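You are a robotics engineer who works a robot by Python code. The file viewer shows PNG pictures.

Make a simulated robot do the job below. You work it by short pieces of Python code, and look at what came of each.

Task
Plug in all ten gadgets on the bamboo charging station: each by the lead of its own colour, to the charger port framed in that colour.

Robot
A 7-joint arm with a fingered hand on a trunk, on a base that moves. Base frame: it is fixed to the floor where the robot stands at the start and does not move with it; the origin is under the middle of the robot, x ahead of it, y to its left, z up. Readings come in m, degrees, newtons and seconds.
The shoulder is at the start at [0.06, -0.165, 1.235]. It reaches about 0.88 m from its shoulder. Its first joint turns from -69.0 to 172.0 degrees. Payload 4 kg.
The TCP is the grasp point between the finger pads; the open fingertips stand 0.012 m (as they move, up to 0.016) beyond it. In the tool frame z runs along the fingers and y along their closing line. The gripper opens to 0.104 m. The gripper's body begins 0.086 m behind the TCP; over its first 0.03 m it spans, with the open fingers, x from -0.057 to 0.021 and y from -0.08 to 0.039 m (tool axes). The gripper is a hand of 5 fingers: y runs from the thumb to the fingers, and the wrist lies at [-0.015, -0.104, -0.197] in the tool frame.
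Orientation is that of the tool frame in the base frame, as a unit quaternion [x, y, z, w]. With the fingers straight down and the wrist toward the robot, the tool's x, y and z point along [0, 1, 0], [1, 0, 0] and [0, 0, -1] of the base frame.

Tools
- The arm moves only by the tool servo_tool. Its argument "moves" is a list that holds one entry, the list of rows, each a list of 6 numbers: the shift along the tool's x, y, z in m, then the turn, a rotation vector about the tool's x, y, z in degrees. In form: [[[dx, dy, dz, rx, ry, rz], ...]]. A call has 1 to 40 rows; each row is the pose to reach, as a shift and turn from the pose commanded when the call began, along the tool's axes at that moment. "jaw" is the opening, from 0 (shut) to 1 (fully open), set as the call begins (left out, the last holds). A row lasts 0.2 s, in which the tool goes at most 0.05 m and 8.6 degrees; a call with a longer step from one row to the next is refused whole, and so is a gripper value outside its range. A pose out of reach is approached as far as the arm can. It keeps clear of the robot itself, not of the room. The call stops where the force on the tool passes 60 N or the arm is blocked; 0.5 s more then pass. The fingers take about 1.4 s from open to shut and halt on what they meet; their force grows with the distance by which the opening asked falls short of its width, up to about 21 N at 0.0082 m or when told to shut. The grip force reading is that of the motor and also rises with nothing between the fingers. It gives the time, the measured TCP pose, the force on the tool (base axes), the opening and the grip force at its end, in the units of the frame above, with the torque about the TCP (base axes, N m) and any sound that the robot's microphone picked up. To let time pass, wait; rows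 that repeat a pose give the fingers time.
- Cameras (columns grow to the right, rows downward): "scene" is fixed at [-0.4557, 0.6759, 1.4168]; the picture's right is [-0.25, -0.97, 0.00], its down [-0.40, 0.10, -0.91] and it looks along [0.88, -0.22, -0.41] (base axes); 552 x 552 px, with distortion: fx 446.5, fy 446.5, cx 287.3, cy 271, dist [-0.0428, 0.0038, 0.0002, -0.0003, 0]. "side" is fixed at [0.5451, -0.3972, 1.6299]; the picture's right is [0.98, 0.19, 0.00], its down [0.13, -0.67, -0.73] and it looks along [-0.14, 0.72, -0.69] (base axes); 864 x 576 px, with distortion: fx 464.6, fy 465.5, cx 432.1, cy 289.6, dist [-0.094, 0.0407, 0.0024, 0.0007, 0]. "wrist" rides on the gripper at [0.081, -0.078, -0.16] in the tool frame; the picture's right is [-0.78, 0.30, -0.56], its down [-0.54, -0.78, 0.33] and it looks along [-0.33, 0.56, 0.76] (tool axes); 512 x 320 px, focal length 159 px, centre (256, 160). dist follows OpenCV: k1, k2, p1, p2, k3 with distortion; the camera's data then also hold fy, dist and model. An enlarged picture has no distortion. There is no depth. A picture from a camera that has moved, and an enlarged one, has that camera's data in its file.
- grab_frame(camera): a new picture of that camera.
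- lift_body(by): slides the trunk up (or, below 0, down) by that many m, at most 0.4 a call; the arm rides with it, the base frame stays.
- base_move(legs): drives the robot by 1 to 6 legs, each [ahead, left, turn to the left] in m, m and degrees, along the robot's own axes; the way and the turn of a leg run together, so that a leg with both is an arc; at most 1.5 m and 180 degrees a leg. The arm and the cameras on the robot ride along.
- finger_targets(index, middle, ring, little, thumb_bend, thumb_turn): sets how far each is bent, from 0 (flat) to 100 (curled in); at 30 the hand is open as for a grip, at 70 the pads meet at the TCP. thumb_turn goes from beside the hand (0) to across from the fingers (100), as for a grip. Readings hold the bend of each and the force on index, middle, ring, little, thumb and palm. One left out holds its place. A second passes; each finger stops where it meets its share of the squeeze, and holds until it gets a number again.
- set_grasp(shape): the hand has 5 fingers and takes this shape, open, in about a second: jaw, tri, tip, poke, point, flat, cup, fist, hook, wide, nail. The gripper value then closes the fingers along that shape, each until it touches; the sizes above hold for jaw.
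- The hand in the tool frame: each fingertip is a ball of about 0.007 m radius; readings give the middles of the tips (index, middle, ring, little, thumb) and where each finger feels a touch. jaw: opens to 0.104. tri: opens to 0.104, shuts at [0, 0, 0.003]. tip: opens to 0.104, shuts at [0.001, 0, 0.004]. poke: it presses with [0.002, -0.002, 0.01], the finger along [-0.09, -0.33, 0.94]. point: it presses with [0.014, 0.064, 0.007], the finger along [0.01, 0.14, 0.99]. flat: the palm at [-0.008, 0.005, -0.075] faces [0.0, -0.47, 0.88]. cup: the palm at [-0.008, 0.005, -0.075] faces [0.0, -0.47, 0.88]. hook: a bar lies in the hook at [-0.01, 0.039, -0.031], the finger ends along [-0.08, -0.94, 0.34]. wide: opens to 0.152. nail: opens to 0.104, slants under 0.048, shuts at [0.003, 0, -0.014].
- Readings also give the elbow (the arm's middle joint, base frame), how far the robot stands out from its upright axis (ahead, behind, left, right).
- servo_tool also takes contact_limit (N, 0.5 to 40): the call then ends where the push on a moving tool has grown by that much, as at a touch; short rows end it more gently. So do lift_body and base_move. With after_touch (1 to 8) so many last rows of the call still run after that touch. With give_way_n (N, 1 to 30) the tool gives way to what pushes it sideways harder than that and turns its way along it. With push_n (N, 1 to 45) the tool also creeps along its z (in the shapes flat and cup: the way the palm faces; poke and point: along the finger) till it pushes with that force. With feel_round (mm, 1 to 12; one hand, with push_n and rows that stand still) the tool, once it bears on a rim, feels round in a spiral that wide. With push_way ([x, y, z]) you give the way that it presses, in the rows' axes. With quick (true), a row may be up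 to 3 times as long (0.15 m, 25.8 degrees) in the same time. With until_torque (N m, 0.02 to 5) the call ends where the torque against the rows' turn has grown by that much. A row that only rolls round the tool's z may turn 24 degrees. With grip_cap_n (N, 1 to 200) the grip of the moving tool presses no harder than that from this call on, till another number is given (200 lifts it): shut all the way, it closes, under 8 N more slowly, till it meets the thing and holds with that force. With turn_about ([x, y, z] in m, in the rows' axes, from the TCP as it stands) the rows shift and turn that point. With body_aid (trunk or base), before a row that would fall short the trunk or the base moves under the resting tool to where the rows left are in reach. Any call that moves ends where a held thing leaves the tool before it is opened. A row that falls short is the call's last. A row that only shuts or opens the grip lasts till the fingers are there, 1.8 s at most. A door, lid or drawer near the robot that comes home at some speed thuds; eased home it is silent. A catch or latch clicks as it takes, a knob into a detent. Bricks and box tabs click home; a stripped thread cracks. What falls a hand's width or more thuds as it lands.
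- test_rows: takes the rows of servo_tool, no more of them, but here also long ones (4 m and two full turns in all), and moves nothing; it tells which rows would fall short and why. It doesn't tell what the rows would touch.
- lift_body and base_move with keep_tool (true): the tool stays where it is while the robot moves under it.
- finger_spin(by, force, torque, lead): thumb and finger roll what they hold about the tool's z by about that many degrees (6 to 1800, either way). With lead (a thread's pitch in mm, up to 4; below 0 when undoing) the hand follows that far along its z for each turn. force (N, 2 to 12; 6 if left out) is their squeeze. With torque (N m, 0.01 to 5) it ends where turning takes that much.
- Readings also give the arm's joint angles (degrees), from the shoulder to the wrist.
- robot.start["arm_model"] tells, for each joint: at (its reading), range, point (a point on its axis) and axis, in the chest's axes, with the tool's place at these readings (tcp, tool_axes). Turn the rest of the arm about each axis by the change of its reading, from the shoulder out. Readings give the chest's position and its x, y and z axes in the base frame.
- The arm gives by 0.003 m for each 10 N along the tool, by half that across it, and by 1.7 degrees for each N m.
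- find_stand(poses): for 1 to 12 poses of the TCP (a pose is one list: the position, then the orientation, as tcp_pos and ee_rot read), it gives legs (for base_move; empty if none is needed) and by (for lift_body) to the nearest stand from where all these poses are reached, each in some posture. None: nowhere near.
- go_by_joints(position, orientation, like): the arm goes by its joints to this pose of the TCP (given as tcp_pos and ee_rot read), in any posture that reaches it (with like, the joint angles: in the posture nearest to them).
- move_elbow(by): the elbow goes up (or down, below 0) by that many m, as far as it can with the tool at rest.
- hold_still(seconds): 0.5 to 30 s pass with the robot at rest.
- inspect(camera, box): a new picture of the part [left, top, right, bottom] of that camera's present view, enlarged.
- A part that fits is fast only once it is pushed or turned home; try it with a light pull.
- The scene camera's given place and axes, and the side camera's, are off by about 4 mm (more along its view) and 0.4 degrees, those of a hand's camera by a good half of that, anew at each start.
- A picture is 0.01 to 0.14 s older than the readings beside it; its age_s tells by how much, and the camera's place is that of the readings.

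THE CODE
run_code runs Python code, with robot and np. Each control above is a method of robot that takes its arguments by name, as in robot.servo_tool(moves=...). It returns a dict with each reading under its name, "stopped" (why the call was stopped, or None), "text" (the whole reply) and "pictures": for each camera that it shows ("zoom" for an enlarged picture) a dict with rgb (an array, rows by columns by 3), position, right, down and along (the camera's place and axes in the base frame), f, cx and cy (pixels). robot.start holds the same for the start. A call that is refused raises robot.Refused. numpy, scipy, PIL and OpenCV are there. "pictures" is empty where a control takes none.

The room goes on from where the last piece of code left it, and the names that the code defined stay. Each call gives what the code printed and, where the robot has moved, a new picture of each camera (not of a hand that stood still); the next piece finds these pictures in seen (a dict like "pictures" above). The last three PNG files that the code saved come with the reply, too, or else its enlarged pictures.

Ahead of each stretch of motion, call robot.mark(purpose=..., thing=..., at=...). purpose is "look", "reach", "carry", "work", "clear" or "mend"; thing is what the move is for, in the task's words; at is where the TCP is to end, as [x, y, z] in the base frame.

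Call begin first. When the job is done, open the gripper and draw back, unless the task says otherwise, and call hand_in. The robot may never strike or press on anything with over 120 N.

Request:
begin()

```text
The code runs in /workdir/runs/start0.
time: 0.0
tcp_pos: [0.218, 0.2252, 1.2949]
ee_rot: [0.707, 0.707, 0.0, -0.001]
ft_force: [0.4, 0.8, -0.2]
torque: [-0.01, 0.0, 0.05]
width: 0.1037
grasp_force: 0.0
shape: jaw
bend: [30.0, 30.0, 30.0, 30.0, 30.0, 97.0]
finger forces: [0.0, 0.1, 0.0, 0.0, 0.0, 0.0]
fingertips: [[0.0063, 0.0579, 0.0025], [-0.0103, 0.0585, 0.0041], [-0.0276, 0.0592, -0.0001], [-0.0435, 0.0573, -0.0192], [0.0001, -0.059, 0.002]]
joint angles: [140.8, -12.6, -68.7, 99.4, 106.7, -105.1, 116.7]
elbow: [0.2642, -0.0743, 1.4952]
trunk travel left (down, up): [-0.73, 0.18]
robot x, y, heading: [-0.0007, 0.0013, -0.1]
stands out: [0.344, 0.24, 0.26, 0.24]
chest position: [0.0013, 0.0002, 1.2353]
chest axes: [[1.0, 0.0, -0.0013], [0.0, 1.0, -0.0001], [0.0013, 0.0001, 1.0]]
at 0 s; pictures: scene, wrist, side
```

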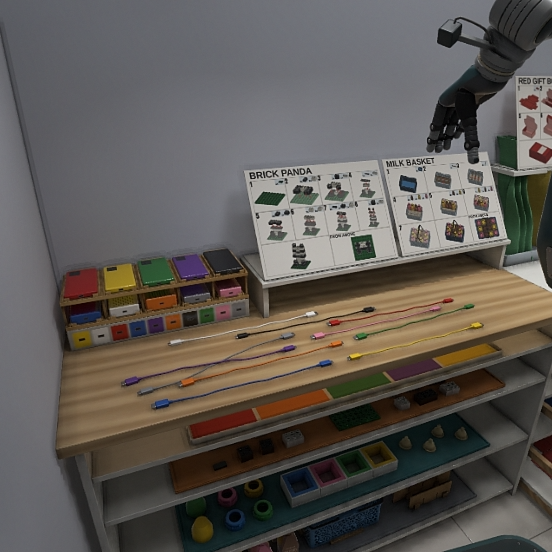

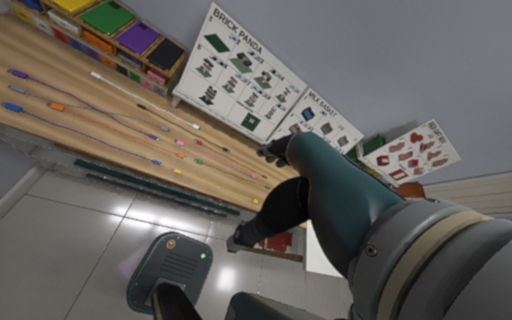

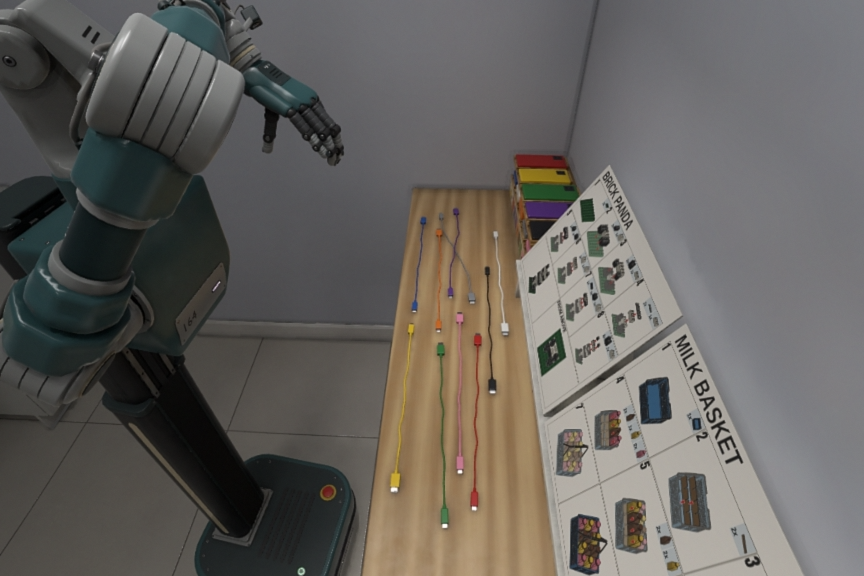

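```python
import pprint
print(robot.start.keys())
pprint.pprint(robot.start['arm_model'])
for k,v in robot.start['pictures'].items():
    print(k,{a:b for a,b in v.items() if a!='rgb'})
from PIL import Image
r=robot.inspect(camera='scene',box=[50,235,260,365]); Image.fromarray(r['pictures']['zoom']['rgb']).save('a.png')
print({a:b for a,b in r['pictures']['zoom'].items() if a!='rgb'}, r['pictures']['zoom']['rgb'].shape)
r=robot.inspect(camera='scene',box=[110,285,330,420]); Image.fromarray(r['pictures']['zoom']['rgb']).save('b.png')
r=robot.inspect(camera='side',box=[380,140,600,360]); Image.fromarray(r['pictures']['zoom']['rgb']).save('c.png')
print(r['text'])
```

```text
dict_keys(['stopped', 'text', 'time', 'tcp_pos', 'ee_rot', 'ft_force', 'torque', 'width', 'grasp_force', 'shape', 'bend', 'finger forces', 'fingertips', 'joint angles', 'elbow', 'trunk travel left (down, up)', 'robot x, y, heading', 'stands out', 'chest position', 'chest axes', 'pictures', 'arm_model'])
{'at': [140.77, -12.59, -68.74, 99.38, 106.74, -105.13, 116.73],
 'axis': [[0.0, -1.0, -0.0001],
          [0.7754, 0.0, -0.6315],
          [0.6163, 0.2179, 0.7568],
          [-0.6727, -0.3539, 0.6498],
          [-0.5044, 0.8619, -0.0527],
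          [0.7122, 0.4497, 0.539],
          [0.603, 0.0012, -0.7978]],
 'point': [[0.0584, -0.0951, 0.0],
           [0.0584, -0.1651, 0.0],
           [0.1212, -0.1429, 0.0772],
           [0.2597, -0.0728, 0.2587],
           [0.2189, 0.0227, 0.2685],
           [0.1092, 0.2103, 0.257],
           [0.1423, 0.2103, 0.2131]],
 'range': [[-66.0, 170.0],
           [-23.0, 147.0],
           [-147.0, 147.0],
           [2.0, 144.0],
           [-164.0, 164.0],
           [-115.0, 115.0],
           [-172.0, 172.0]],
 'slides': [False, False, False, False, False, False, False],
 'tcp': [0.2139, 0.2255, 0.0599],
 'tool_axes': [[-0.0006, 1.0, 0.001],
               [1.0, 0.0006, 0.0014],
               [0.0014, 0.001, -1.0]]}
scene {'position': array([-0.4557,  0.6759,  1.4168]), 'right': array([-0.2458, -0.9693,  0.    ]), 'down': array([-0.4018,  0.1019, -0.91  ]), 'along': array([ 0.8821, -0.2237, -0.4145]), 'f': 446.5, 'cx': 287.3, 'cy': 271.0, 'fy': 446.5, 'dist': array([-0.0428,  0.0038,  0.0002, -0.0003,  0.    ]), 'model': 'radial', 'age_s': 0.089}
wrist {'position': array([0.1395, 0.3059, 1.4553]), 'right': array([ 0.2984, -0.7761,  0.5555]), 'down': array([-0.7765, -0.5358, -0.3315]), 'along': array([ 0.555 , -0.3324, -0.7626]), 'f': 159.2, 'cx': 256.0, 'cy': 160.0, 'age_s': 0.023}
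side {'position': array([ 0.5451, -0.3972,  1.6299]), 'right': array([0.9827, 0.1853, 0.    ]), 'down': array([ 0.1269, -0.6731, -0.7286]), 'along': array([-0.135,  0.716, -0.685]), 'f': 464.6, 'cx': 432.1, 'cy': 289.6, 'fy': 465.5, 'dist': array([-0.094 ,  0.0407,  0.0024,  0.0007,  0.    ]), 'model': 'radial', 'age_s': 0.088}
{'position': array([-0.4557,  0.6759,  1.4168]), 'right': array([-0.2458, -0.9693,  0.    ]), 'down': array([-0.4018,  0.1019, -0.91  ]), 'along': array([ 0.8821, -0.2237, -0.4145]), 'f': 1156.1, 'cx': 622.7, 'cy': 199.8, 'age_s': 0.089} (552, 552, 3)
2.57 times; it has an f, cx and cy of its own
at 0 s; pictures: a.png, b.png, c.png
```

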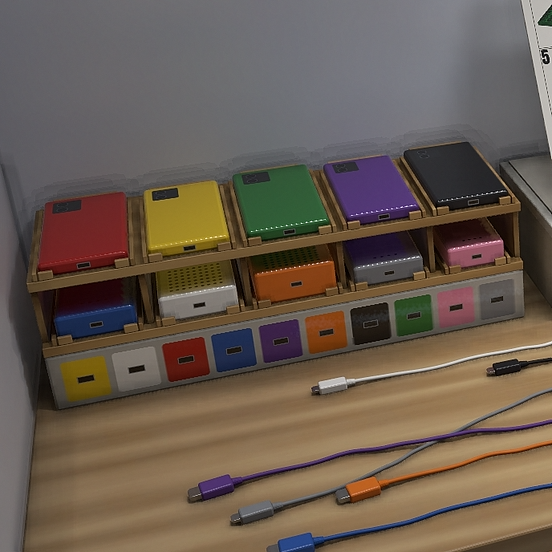

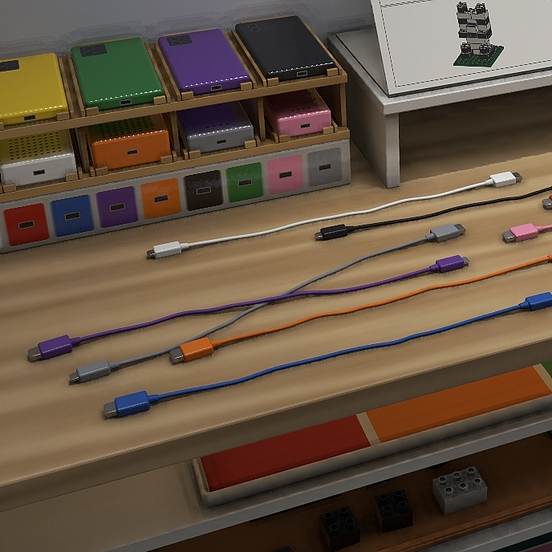

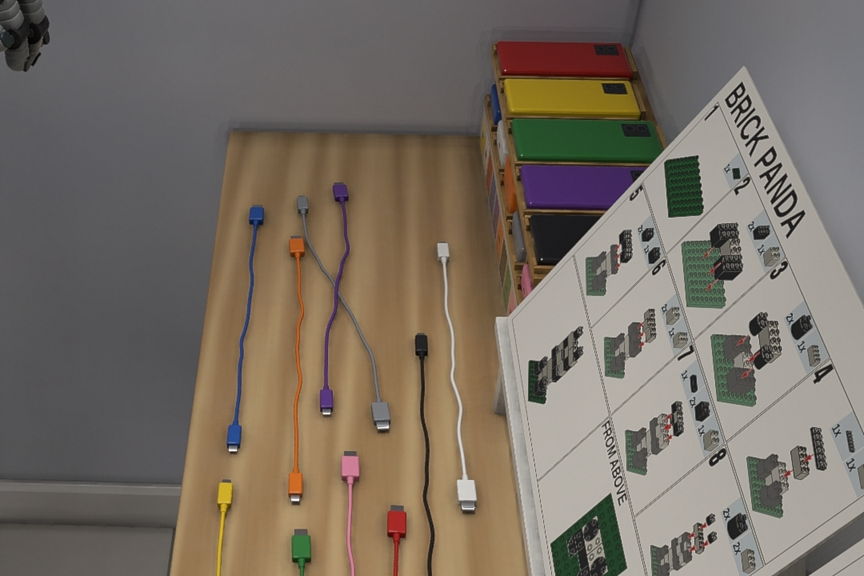

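```python
import cv2
def zoom(cam,box,name=None):
    r=robot.inspect(camera=cam,box=[int(b) for b in box]); z=r['pictures']['zoom']
    if name: Image.fromarray(z['rgb']).save(name)
    return z
Z={}
Z['s1']=zoom('scene',[55,262,147,354],'a.png')
Z['s2']=zoom('scene',[115,252,207,344],'b.png')
Z['s3']=zoom('scene',[165,240,257,332],'c.png')
for k in Z: print(k,{a:b for a,b in Z[k].items() if a in('f','cx','cy')})
```

```text
s1 {'f': 2612.9, 'cx': 1376.4, 'cy': 56.7}
s2 {'f': 2647.1, 'cx': 1028.6, 'cy': 114.7}
s3 {'f': 2664.6, 'cx': 732.6, 'cy': 185.8}
at 0 s; pictures: a.png, b.png, c.png
```

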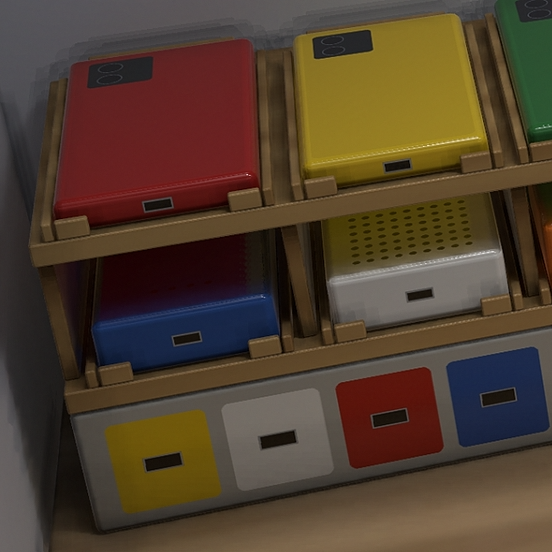

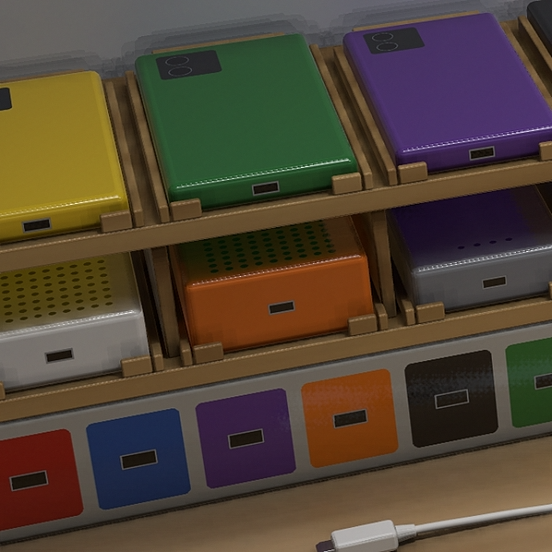

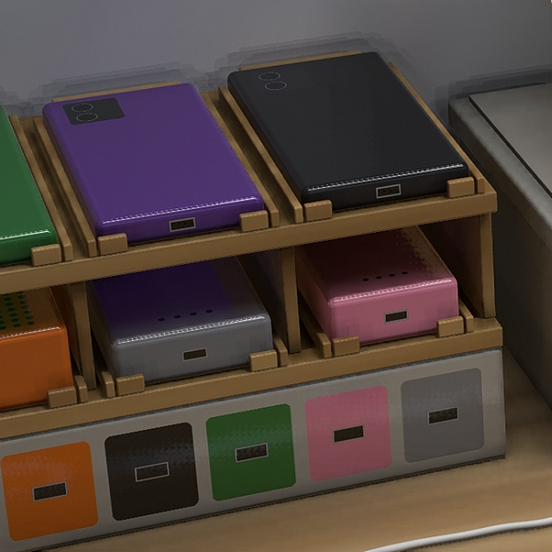

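```python
Z['d1']=zoom('side',[490,140,610,260],'a.png')
Z['d2']=zoom('side',[405,195,515,275],'b.png')
Z['d3']=zoom('side',[395,265,525,365],'c.png')
for k in Z: print(k,{a:b for a,b in Z[k].items() if a in('f','cx','cy')},Z[k]['rgb'].shape)
```

```text
s1 {'f': 2612.9, 'cx': 1376.4, 'cy': 56.7} (552, 552, 3)
s2 {'f': 2647.1, 'cx': 1028.6, 'cy': 114.7} (552, 552, 3)
s3 {'f': 2664.6, 'cx': 732.6, 'cy': 185.8} (552, 552, 3)
d1 {'f': 2167.8, 'cx': -127.9, 'cy': 714.2} (576, 864, 3)
d2 {'f': 3321.1, 'cx': 230.8, 'cy': 680.3} (576, 864, 3)
d3 {'f': 2669.4, 'cx': 270.5, 'cy': 141.6} (576, 864, 3)
at 0 s; pictures: a.png, b.png, c.png
```

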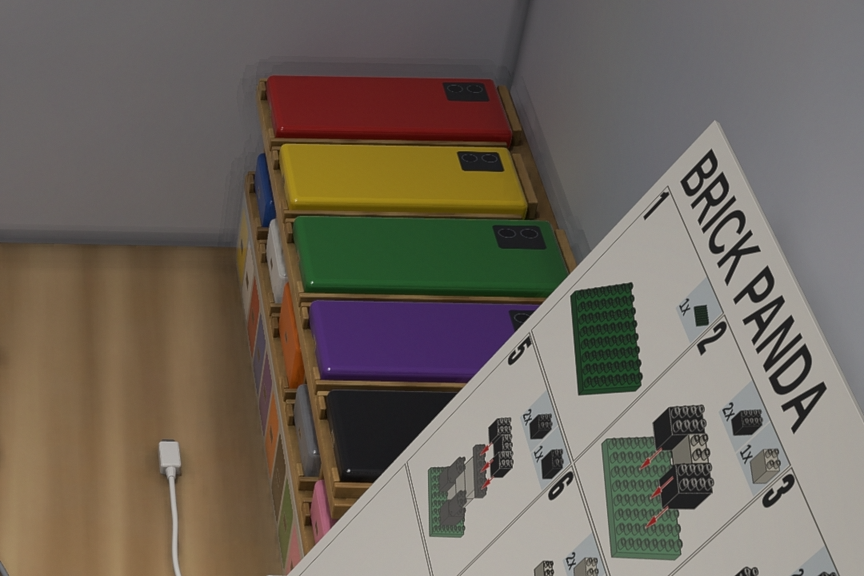

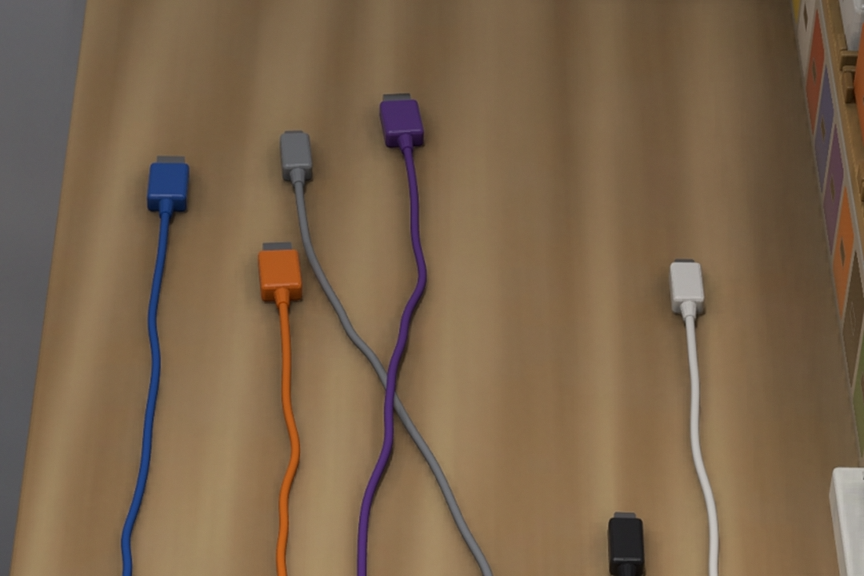

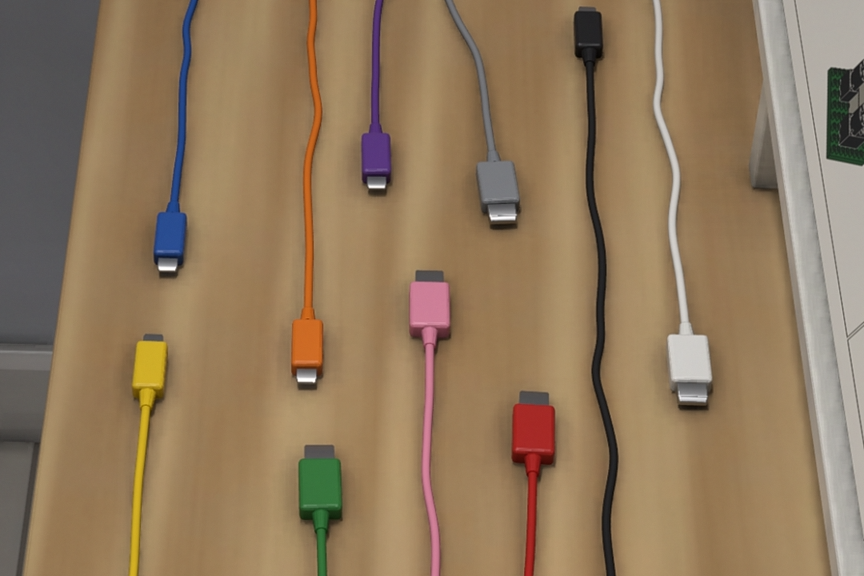

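```python
Z['s4']=zoom('scene',[113,325,205,417],'a.png')
Z['s5']=zoom('scene',[275,295,367,387],'b.png')
Z['d4']=zoom('side',[380,440,510,540],'c.png')
for k in Z: print(k,{a:b for a,b in Z[k].items() if a in('f','cx','cy')},Z[k]['rgb'].shape)
```

```text
s1 {'f': 2612.9, 'cx': 1376.4, 'cy': 56.7} (552, 552, 3)
s2 {'f': 2647.1, 'cx': 1028.6, 'cy': 114.7} (552, 552, 3)
s3 {'f': 2664.6, 'cx': 732.6, 'cy': 185.8} (552, 552, 3)
d1 {'f': 2167.8, 'cx': -127.9, 'cy': 714.2} (576, 864, 3)
d2 {'f': 3321.1, 'cx': 230.8, 'cy': 680.3} (576, 864, 3)
d3 {'f': 2669.4, 'cx': 270.5, 'cy': 141.6} (576, 864, 3)
s4 {'f': 2632.3, 'cx': 1038.3, 'cy': -318.7} (552, 552, 3)
s5 {'f': 2664.6, 'cx': 73.9, 'cy': -143.4} (552, 552, 3)
d4 {'f': 2561.8, 'cx': 359.4, 'cy': -833.8} (576, 864, 3)
at 0 s; pictures: a.png, b.png, c.png
```

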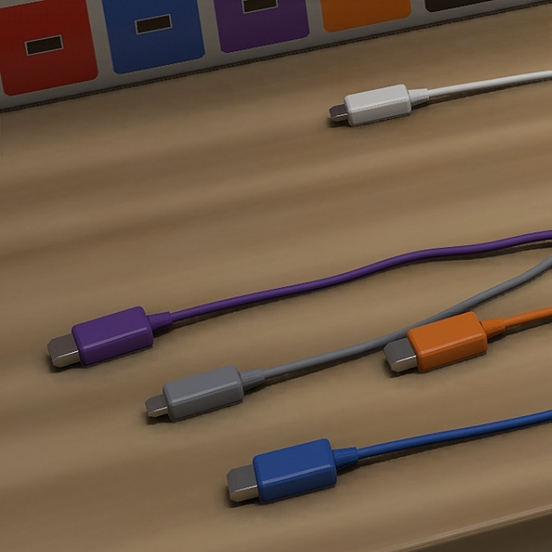

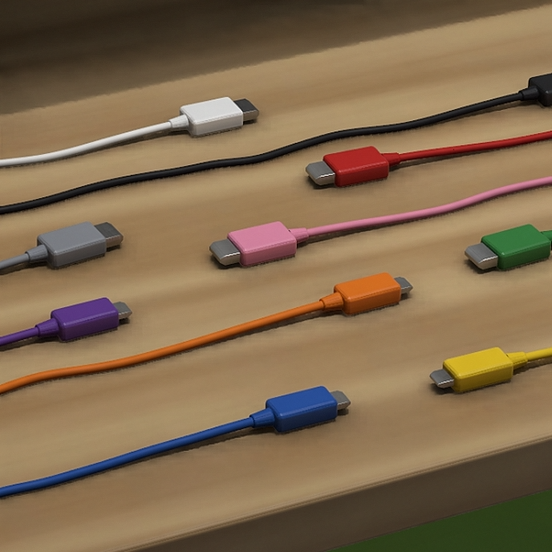

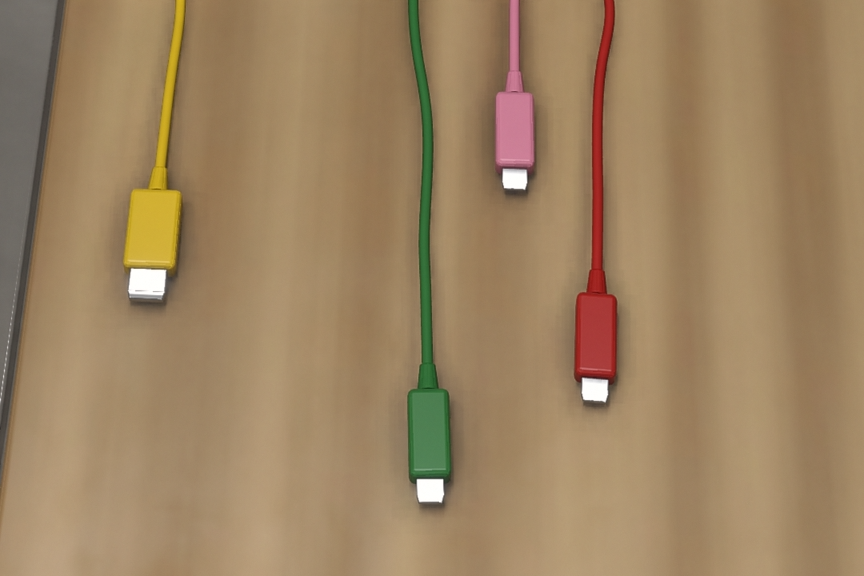

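```python
np.set_printoptions(precision=4,suppress=True,linewidth=160)
from scipy.spatial.transform import Rotation as Rot
def ray(z,u,v):
    x=(u-z['cx'])/z['f']; y=(v-z['cy'])/z.get('fy',z['f'])
    if 'dist' in z and z['dist'] is not None:
        p=cv2.undistortPoints(np.array([[[x,y]]],float),np.eye(3),np.array(z['dist']))[0,0]; x,y=p
    d=z['right']*x+z['down']*y+z['along']; return np.array(z['position']),d/np.linalg.norm(d)
def proj(z,P):
    P=np.asarray(P,float); q=P-z['position']; c=np.stack([q@z['right'],q@z['down'],q@z['along']],-1)
    x=c[...,0]/c[...,2]; y=c[...,1]/c[...,2]
    if 'dist' in z and z['dist'] is not None:
        k1,k2,p1,p2,k3=z['dist']; r2=x*x+y*y; s=1+k1*r2+k2*r2**2+k3*r2**3
        x,y=x*s+2*p1*x*y+p2*(r2+2*x*x), y*s+p1*(r2+2*y*y)+2*p2*x*y
    return np.stack([z['cx']+z['f']*x, z['cy']+z.get('fy',z['f'])*y],-1)
def tri(*obs):
    A=np.zeros((3,3));b=np.zeros(3);R=[]
    for z,u,v in obs:
        o,d=ray(z,u,v); M=np.eye(3)-np.outer(d,d); A+=M;b+=M@o;R.append((o,M))
    P=np.linalg.solve(A,b); return P,[float(np.linalg.norm(M@(P-o))) for o,M in R]
def onplane(z,u,v,ax,val):
    o,d=ray(z,u,v); return o+d*(val-o[ax])/d[ax]
pts={'purpleB':('s4',112,327,'d2',402,118),'greyS':('s4',202,385,'d2',296,152),'blueB':('s4',293,460,'d2',169,181),'orangeB':('s4',447,333,'d2',280,269),'whiteS':('s4',378,98,'d2',686,281),
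'whiteB':('s5',211,110,'d3',689,356),'greyB':('s5',72,238,'d3',497,180),'purpleS':('s5',84,312,'d3',376,153),'blueS':('s5',301,402,'d3',171,233),'orangeS':('s5',366,286,'d3',308,342),'pinkB':('s5',262,236,'d3',430,304),'redB':('s5',356,160,'d3',534,428),'yellowS':('s5',478,362,'d3',150,364),'greenB':('s5',515,239,'d3',320,483),
'redcam':('s1',120,72,'d1',466,92),'yelcam':('s1',343,44,'d1',480,161),'grncam':('s2',188,65,'d1',520,237),
'red_FL':('s1',57,200,'d1',270,77),'red_FR':('s1',260,178,'d1',281,134),'yel_FL':('s1',304,166,'d1',282,145),'yel_FR':('s1',486,141,'d1',293,205),'blk_FL':('s3',302,188,'d1',331,393),'blk_FR':('s3',470,163,'d1',343,472)}
for k,(a,u,v,b,u2,v2) in pts.items():
    P,e=tri((Z[a],u,v),(Z[b],u2,v2)); print(k,P,np.round(e,4))
```

```text
purpleB [0.3876 0.8179 0.8077] [0.0086 0.0086]
greyS [0.3461 0.7849 0.8071] [0.0084 0.0084]
blueB [0.2965 0.7532 0.8078] [0.0081 0.0081]
orangeB [0.3539 0.6993 0.8075] [0.0086 0.0086]
whiteS [0.5197 0.7203 0.8074] [0.0096 0.0096]
whiteB [0.572  0.3572 0.8062] [0.0097 0.0097]
greyB [0.4815 0.446  0.8067] [0.0094 0.0094]
purpleS [0.4265 0.4546 0.8063] [0.0088 0.0088]
blueS [0.3467 0.3893 0.8061] [0.0087 0.0087]
orangeS [0.4161 0.3377 0.8058] [0.0087 0.0087]
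pinkB [0.4629 0.3675 0.8062] [0.0091 0.0091]
redB [0.5134 0.3076 0.8056] [0.0095 0.0095]
yellowS [0.3541 0.3138 0.8061] [0.0086 0.0086]
greenB [0.4338 0.2647 0.8058] [0.0087 0.0087]
redcam [0.6807 0.956  0.9485] [0.0099 0.0099]
yelcam [0.688  0.8652 0.9486] [0.01 0.01]
grncam [0.7099 0.779  0.9479] [0.01 0.01]
red_FL [0.5543 0.9572 0.9484] [0.0082 0.0082]
red_FR [0.5648 0.8851 0.9449] [0.0095 0.0095]
yel_FL [0.5662 0.868  0.947 ] [0.009 0.009]
yel_FR [0.5764 0.7987 0.9449] [0.009 0.009]
blk_FL [0.6057 0.6029 0.946 ] [0.0079 0.0079]
blk_FR [0.6134 0.5294 0.9472] [0.0089 0.0089]
at 0 s; pictures: none, as the robot has not moved
```

```python
import time,os
print(os.cpu_count())
S0=robot.start
def T_of(r):
    return np.array(r['tcp_pos'],float),Rot.from_quat(r['ee_rot']).as_matrix()
p0,R0=T_of(S0); tips=np.array(S0['fingertips'])@R0.T+p0
from PIL import ImageDraw
def show(z,name,pts=(),lines=(),scale=1,r=3):
    im=Image.fromarray(z['rgb']).convert('RGB')
    if scale!=1: im=im.resize((int(im.width*scale),int(im.height*scale)),Image.BICUBIC)
    d=ImageDraw.Draw(im)
    for P in pts:
        u,v=(proj(z,P)+0.5)*scale-0.5; d.ellipse([u-r,v-r,u+r,v+r],outline=(0,255,255))
    for L in lines:
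        uv=(proj(z,np.array(L))+0.5)*scale-0.5; d.line([tuple(x) for x in uv],fill=(0,255,255))
    im.save(name)
Z['sh']=zoom('scene',[410,85,502,177]); show(Z['sh'],'a.png',tips)
Z['dh']=zoom('side',[235,85,379,181]); show(Z['dh'],'b.png',tips)
Z['w0']=zoom('wrist',[0,0,200,125],'c.png')
print(proj(Z['sh'],tips),proj(Z['dh'],tips))
print(S0['tcp_pos'],S0['ee_rot'])
```

```text
2
[[100.1633 364.4056]
 [146.6282 367.443 ]
 [197.0758 351.148 ]
 [255.4631 286.4306]
 [349.3347 426.9808]] [[617.1377 421.0963]
 [599.6923 455.1819]
 [577.8815 471.697 ]
 [538.1887 432.2762]
 [209.7259 392.6967]]
[0.218, 0.2252, 1.2949] [0.707, 0.707, 0.0, -0.001]
at 0 s; pictures: a.png, b.png, c.png
```

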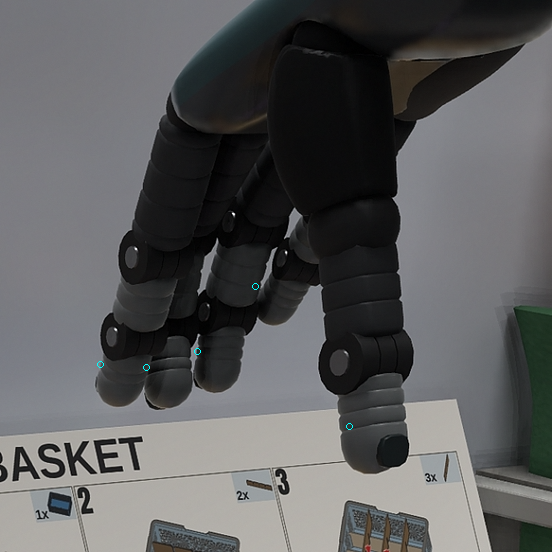

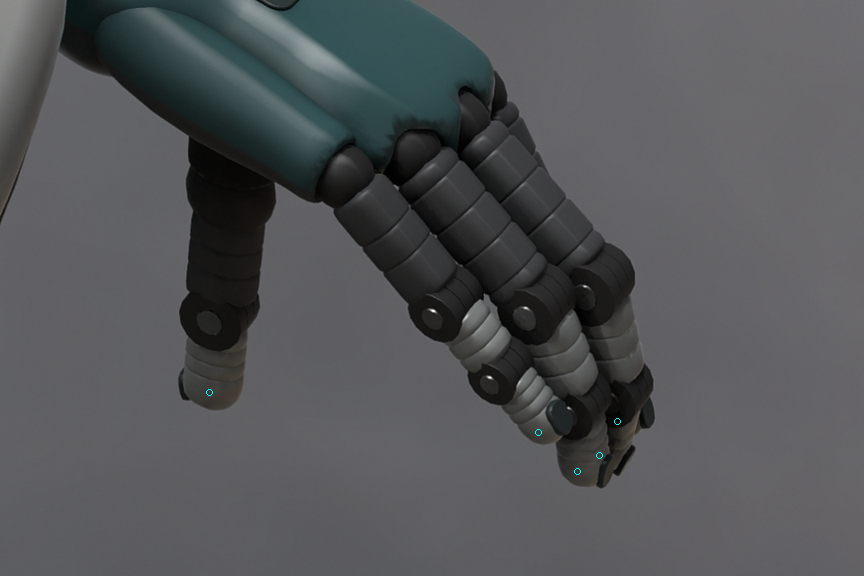

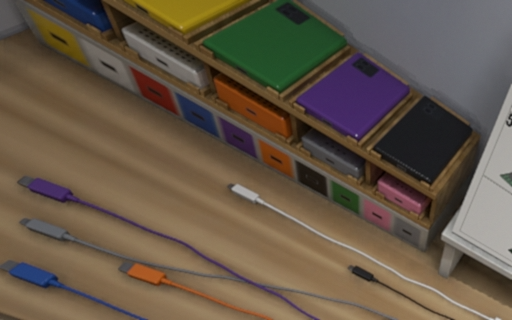

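```python
def mosaic(cam,box,s=6):
    # stitched enlargement as one ideal pinhole picture
    base=robot.start['pictures'][cam]; H,W=base['rgb'].shape[:2]
    bw,bh=W/s,H/s; zs=[]
    nx=int(np.ceil((box[2]-box[0])/(bw*0.9))); ny=int(np.ceil((box[3]-box[1])/(bh*0.9)))
    for x in (np.linspace(box[0],box[2]-bw,nx) if nx>1 else [(box[0]+box[2]-bw)/2]):
        for y in (np.linspace(box[1],box[3]-bh,ny) if ny>1 else [(box[1]+box[3]-bh)/2]):
            x=min(max(x,0),W-bw); y=min(max(y,0),H-bh)
            zs.append(zoom(cam,[round(x),round(y),round(x+bw),round(y+bh)]))
    f=base['f']*s
    lo=np.min([[(0-z['cx'])/z['f'],(0-z['cy'])/z['f']] for z in zs],0); hi=np.max([[(W-1-z['cx'])/z['f'],(H-1-z['cy'])/z['f']] for z in zs],0)
    w,h=((hi-lo)*f).astype(int)+1; cx,cy=-lo*f
    acc=np.zeros((h,w,3)); ws=np.zeros((h,w,1))
    wt=np.outer(np.minimum(np.arange(H)+1,H-np.arange(H)),np.minimum(np.arange(W)+1,W-np.arange(W))).astype(np.float32)
    for z in zs:
        k=f/z['f']; M=np.array([[k,0,cx-k*z['cx']],[0,k,cy-k*z['cy']]])
        a=cv2.warpAffine(z['rgb'],M,(w,h),flags=cv2.INTER_CUBIC,borderMode=cv2.BORDER_REPLICATE); b=cv2.warpAffine(wt,M,(w,h))[...,None]
        acc+=a*b; ws+=b
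    o=dict(zs[0]); o.update(rgb=np.clip(acc/np.maximum(ws,1e-6),0,255).astype(np.uint8),f=f,cx=cx,cy=cy); return o
def crop(z,box,scale=1):
    x0,y0,x1,y1=[int(round(b)) for b in box]; x0=max(x0,0); y0=max(y0,0)
    o=dict(z); im=z['rgb'][y0:y1,x0:x1]
    if scale!=1: im=cv2.resize(im,None,fx=scale,fy=scale,interpolation=cv2.INTER_CUBIC)
    o.update(rgb=np.ascontiguousarray(im),f=z['f']*scale,cx=(z['cx']-x0+0.5)*scale-0.5,cy=(z['cy']-y0+0.5)*scale-0.5); return o
t=time.time()
Z['W']=mosaic('wrist',[0,0,290,215]); show(Z['W'],'a.png'); print(Z['W']['rgb'].shape,time.time()-t)
Z['S']=mosaic('scene',[40,235,500,430]); show(Z['S'],'b.png'); print(Z['S']['rgb'].shape,time.time()-t)
Z['D']=mosaic('side',[370,140,600,540]); show(Z['D'],'c.png'); print(Z['D']['rgb'].shape,time.time()-t)
```

```text
(1292, 1744, 3) 15.995193243026733
(1197, 2806, 3) 40.78278398513794
(2461, 1441, 3) 62.2707314491272
at 0 s; pictures: a.png
```

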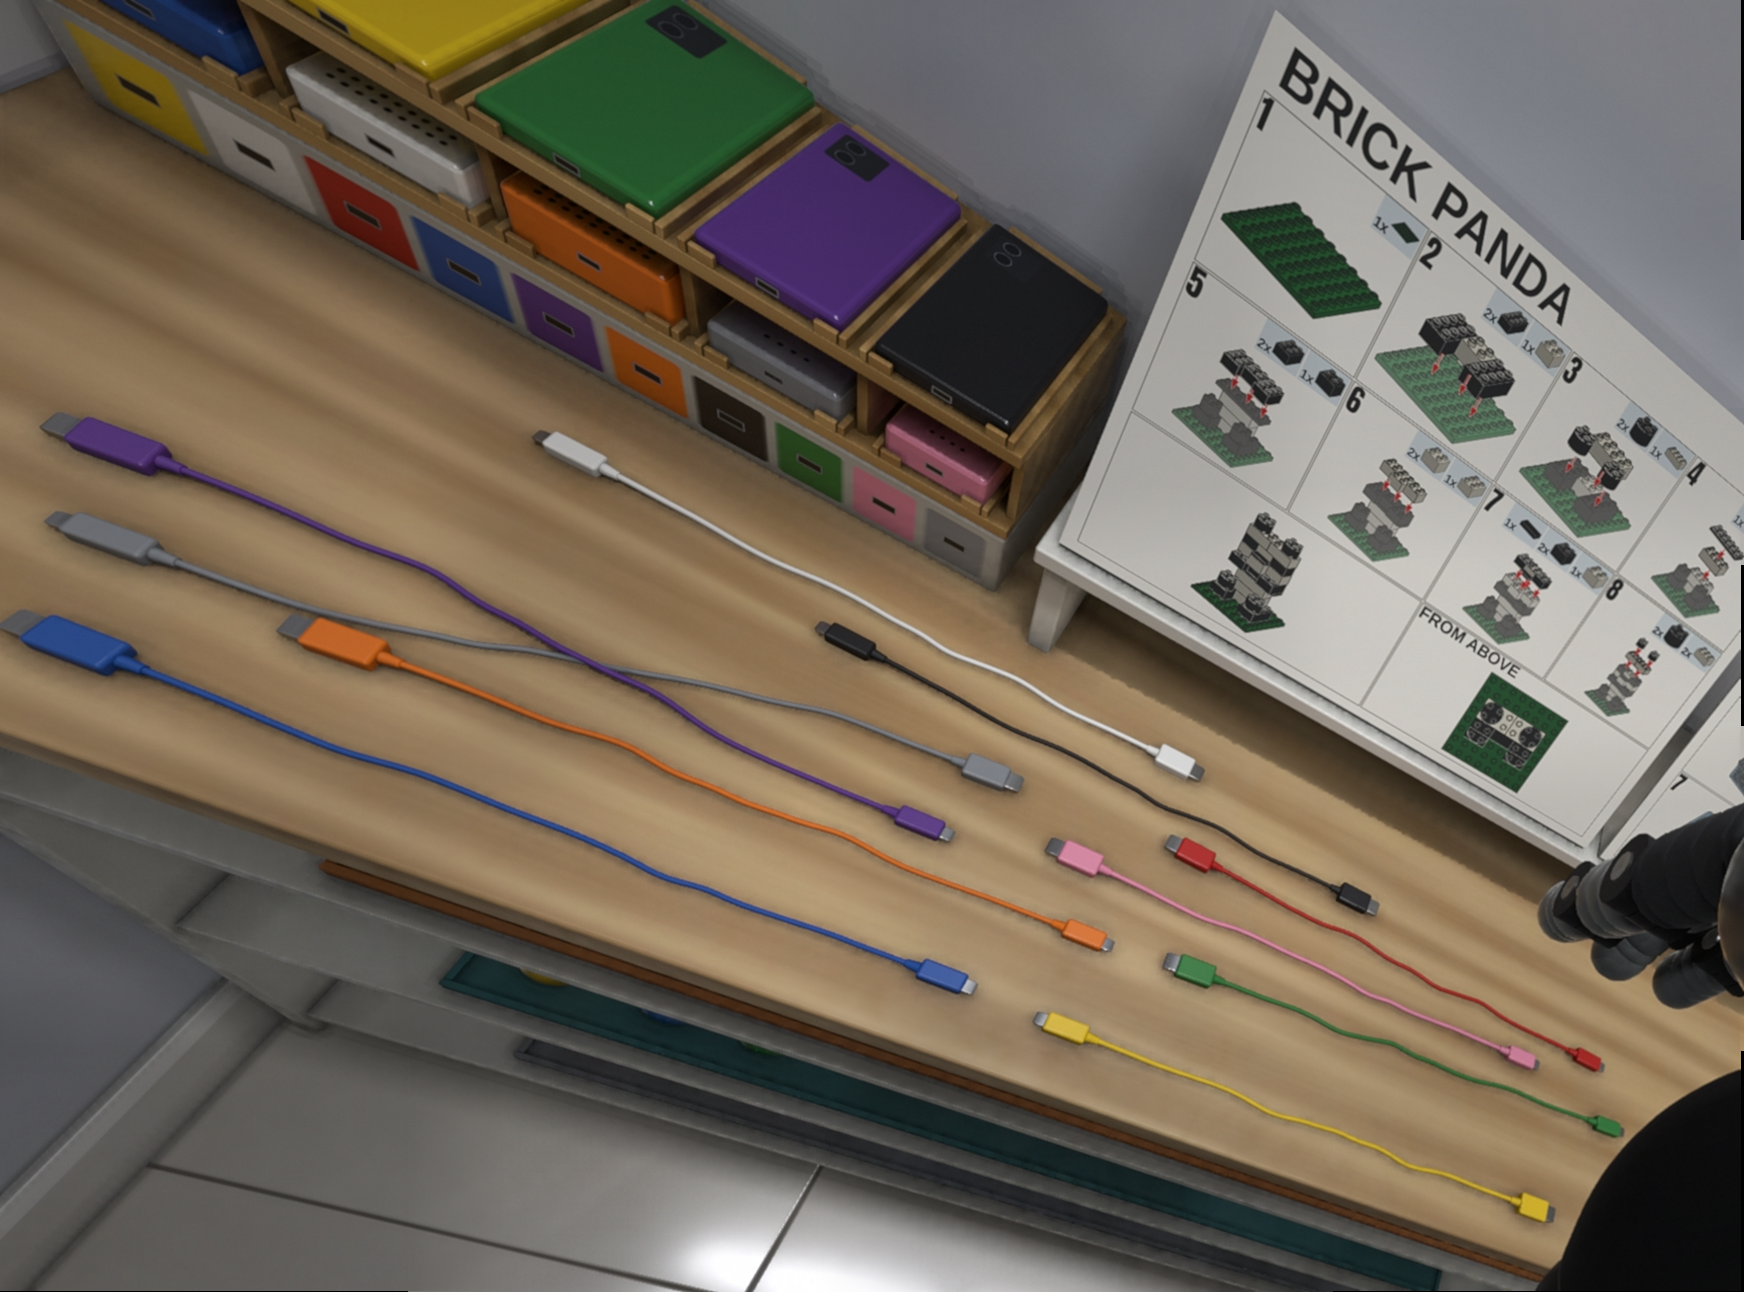

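View /workdir/runs/start0/b.png

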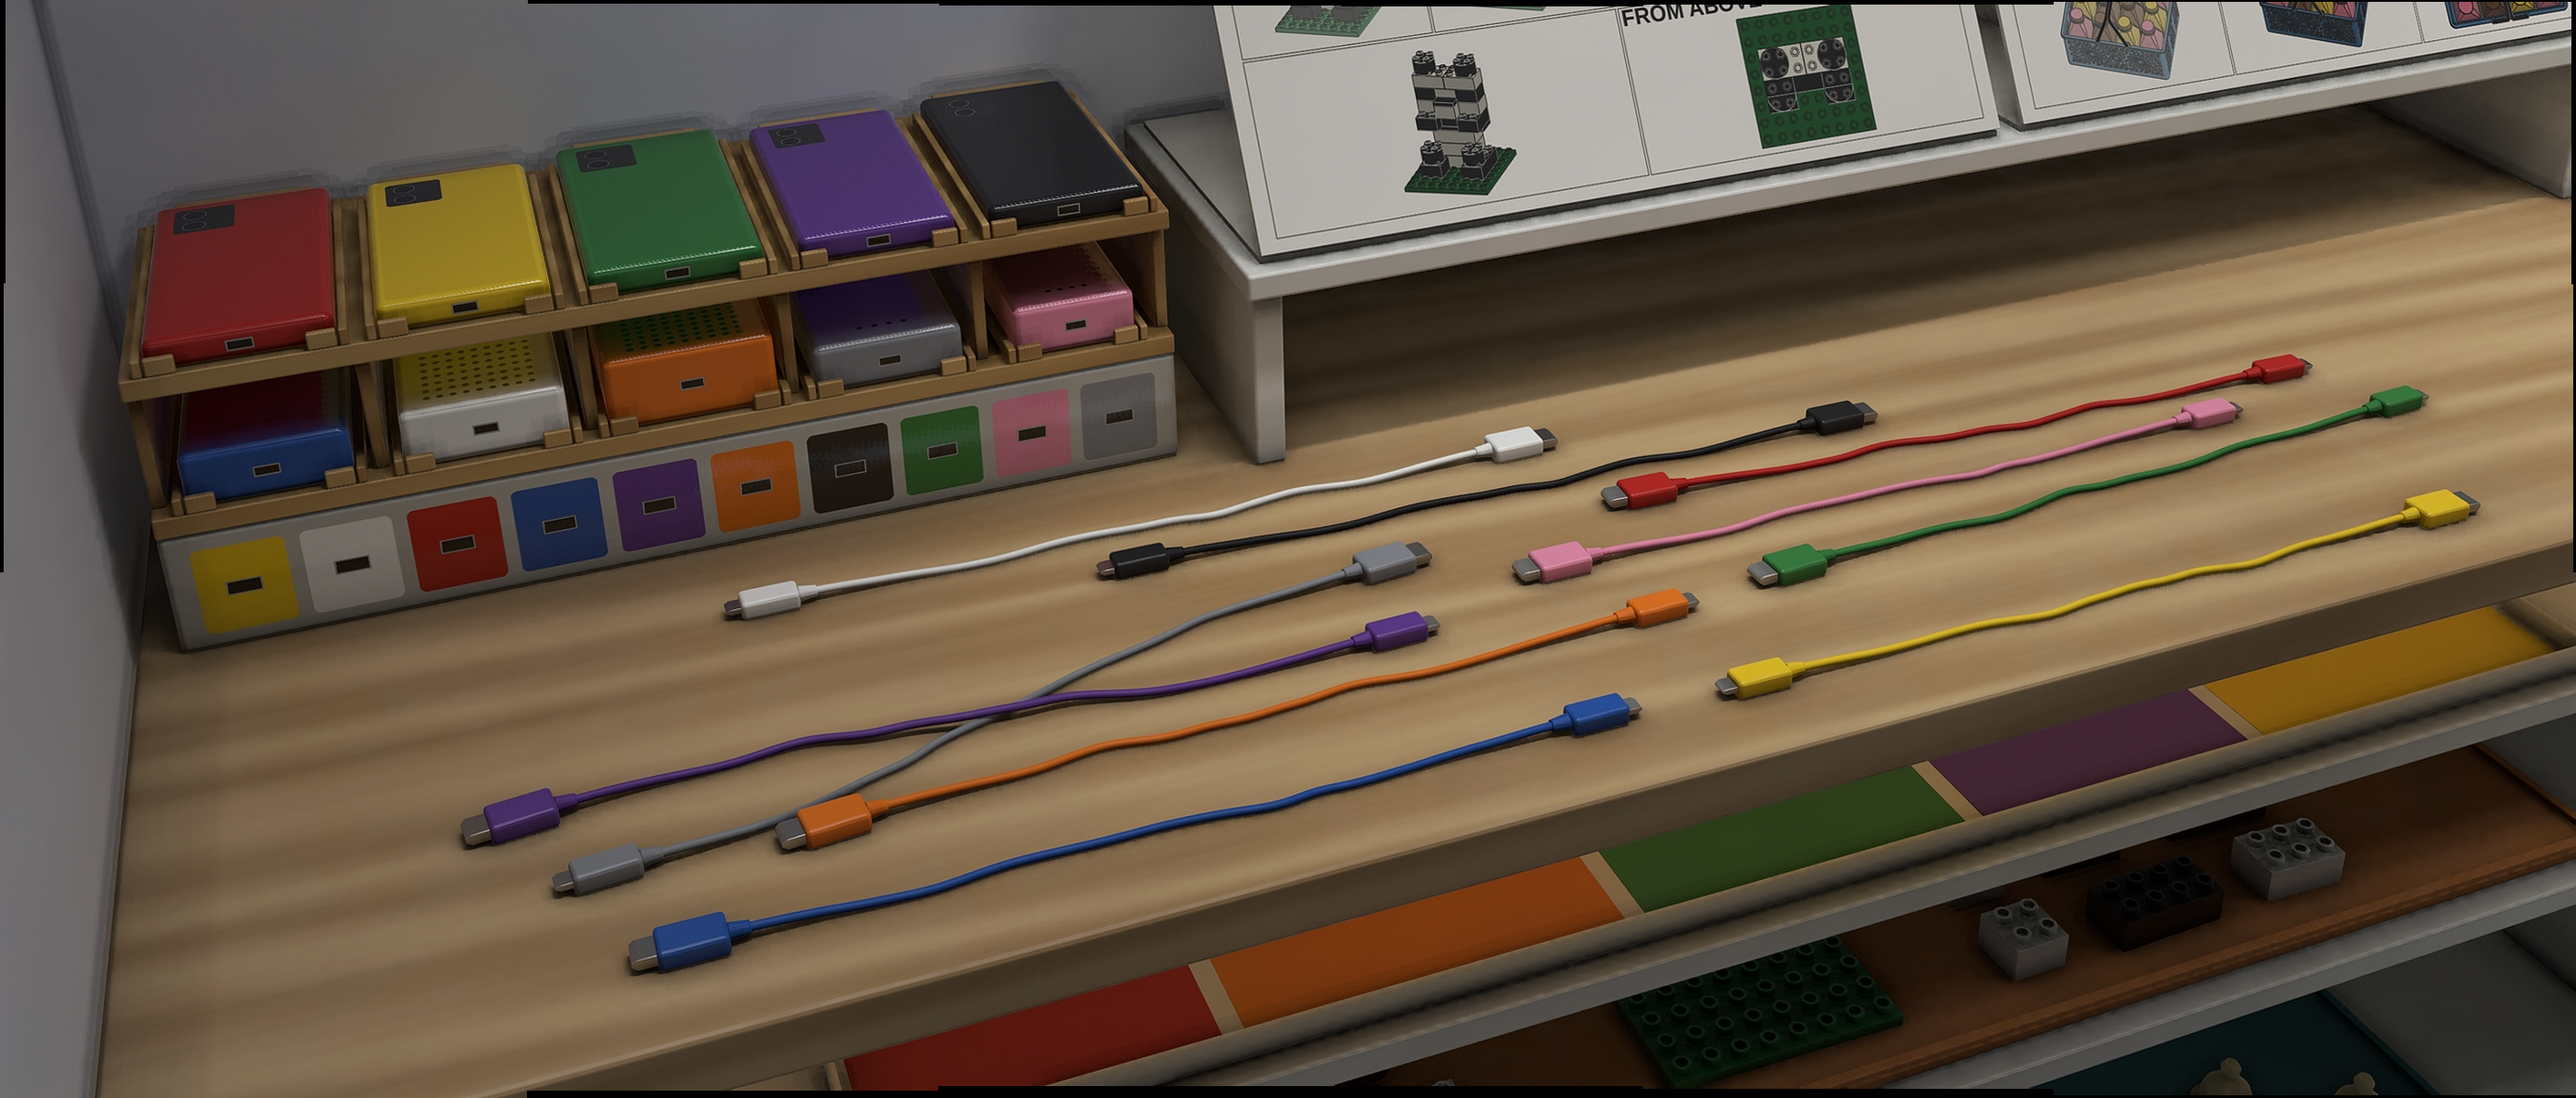

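```python
Z['Sa']=crop(Z['S'],[0,0,1400,1197]); show(Z['Sa'],'a.png')
Z['Sb']=crop(Z['S'],[1400,0,2806,900]); show(Z['Sb'],'b.png')
Z['Da']=crop(Z['D'],[0,0,1441,1300]); show(Z['Da'],'c.png')
```

```text
at 0 s; pictures: a.png, b.png, c.png
```

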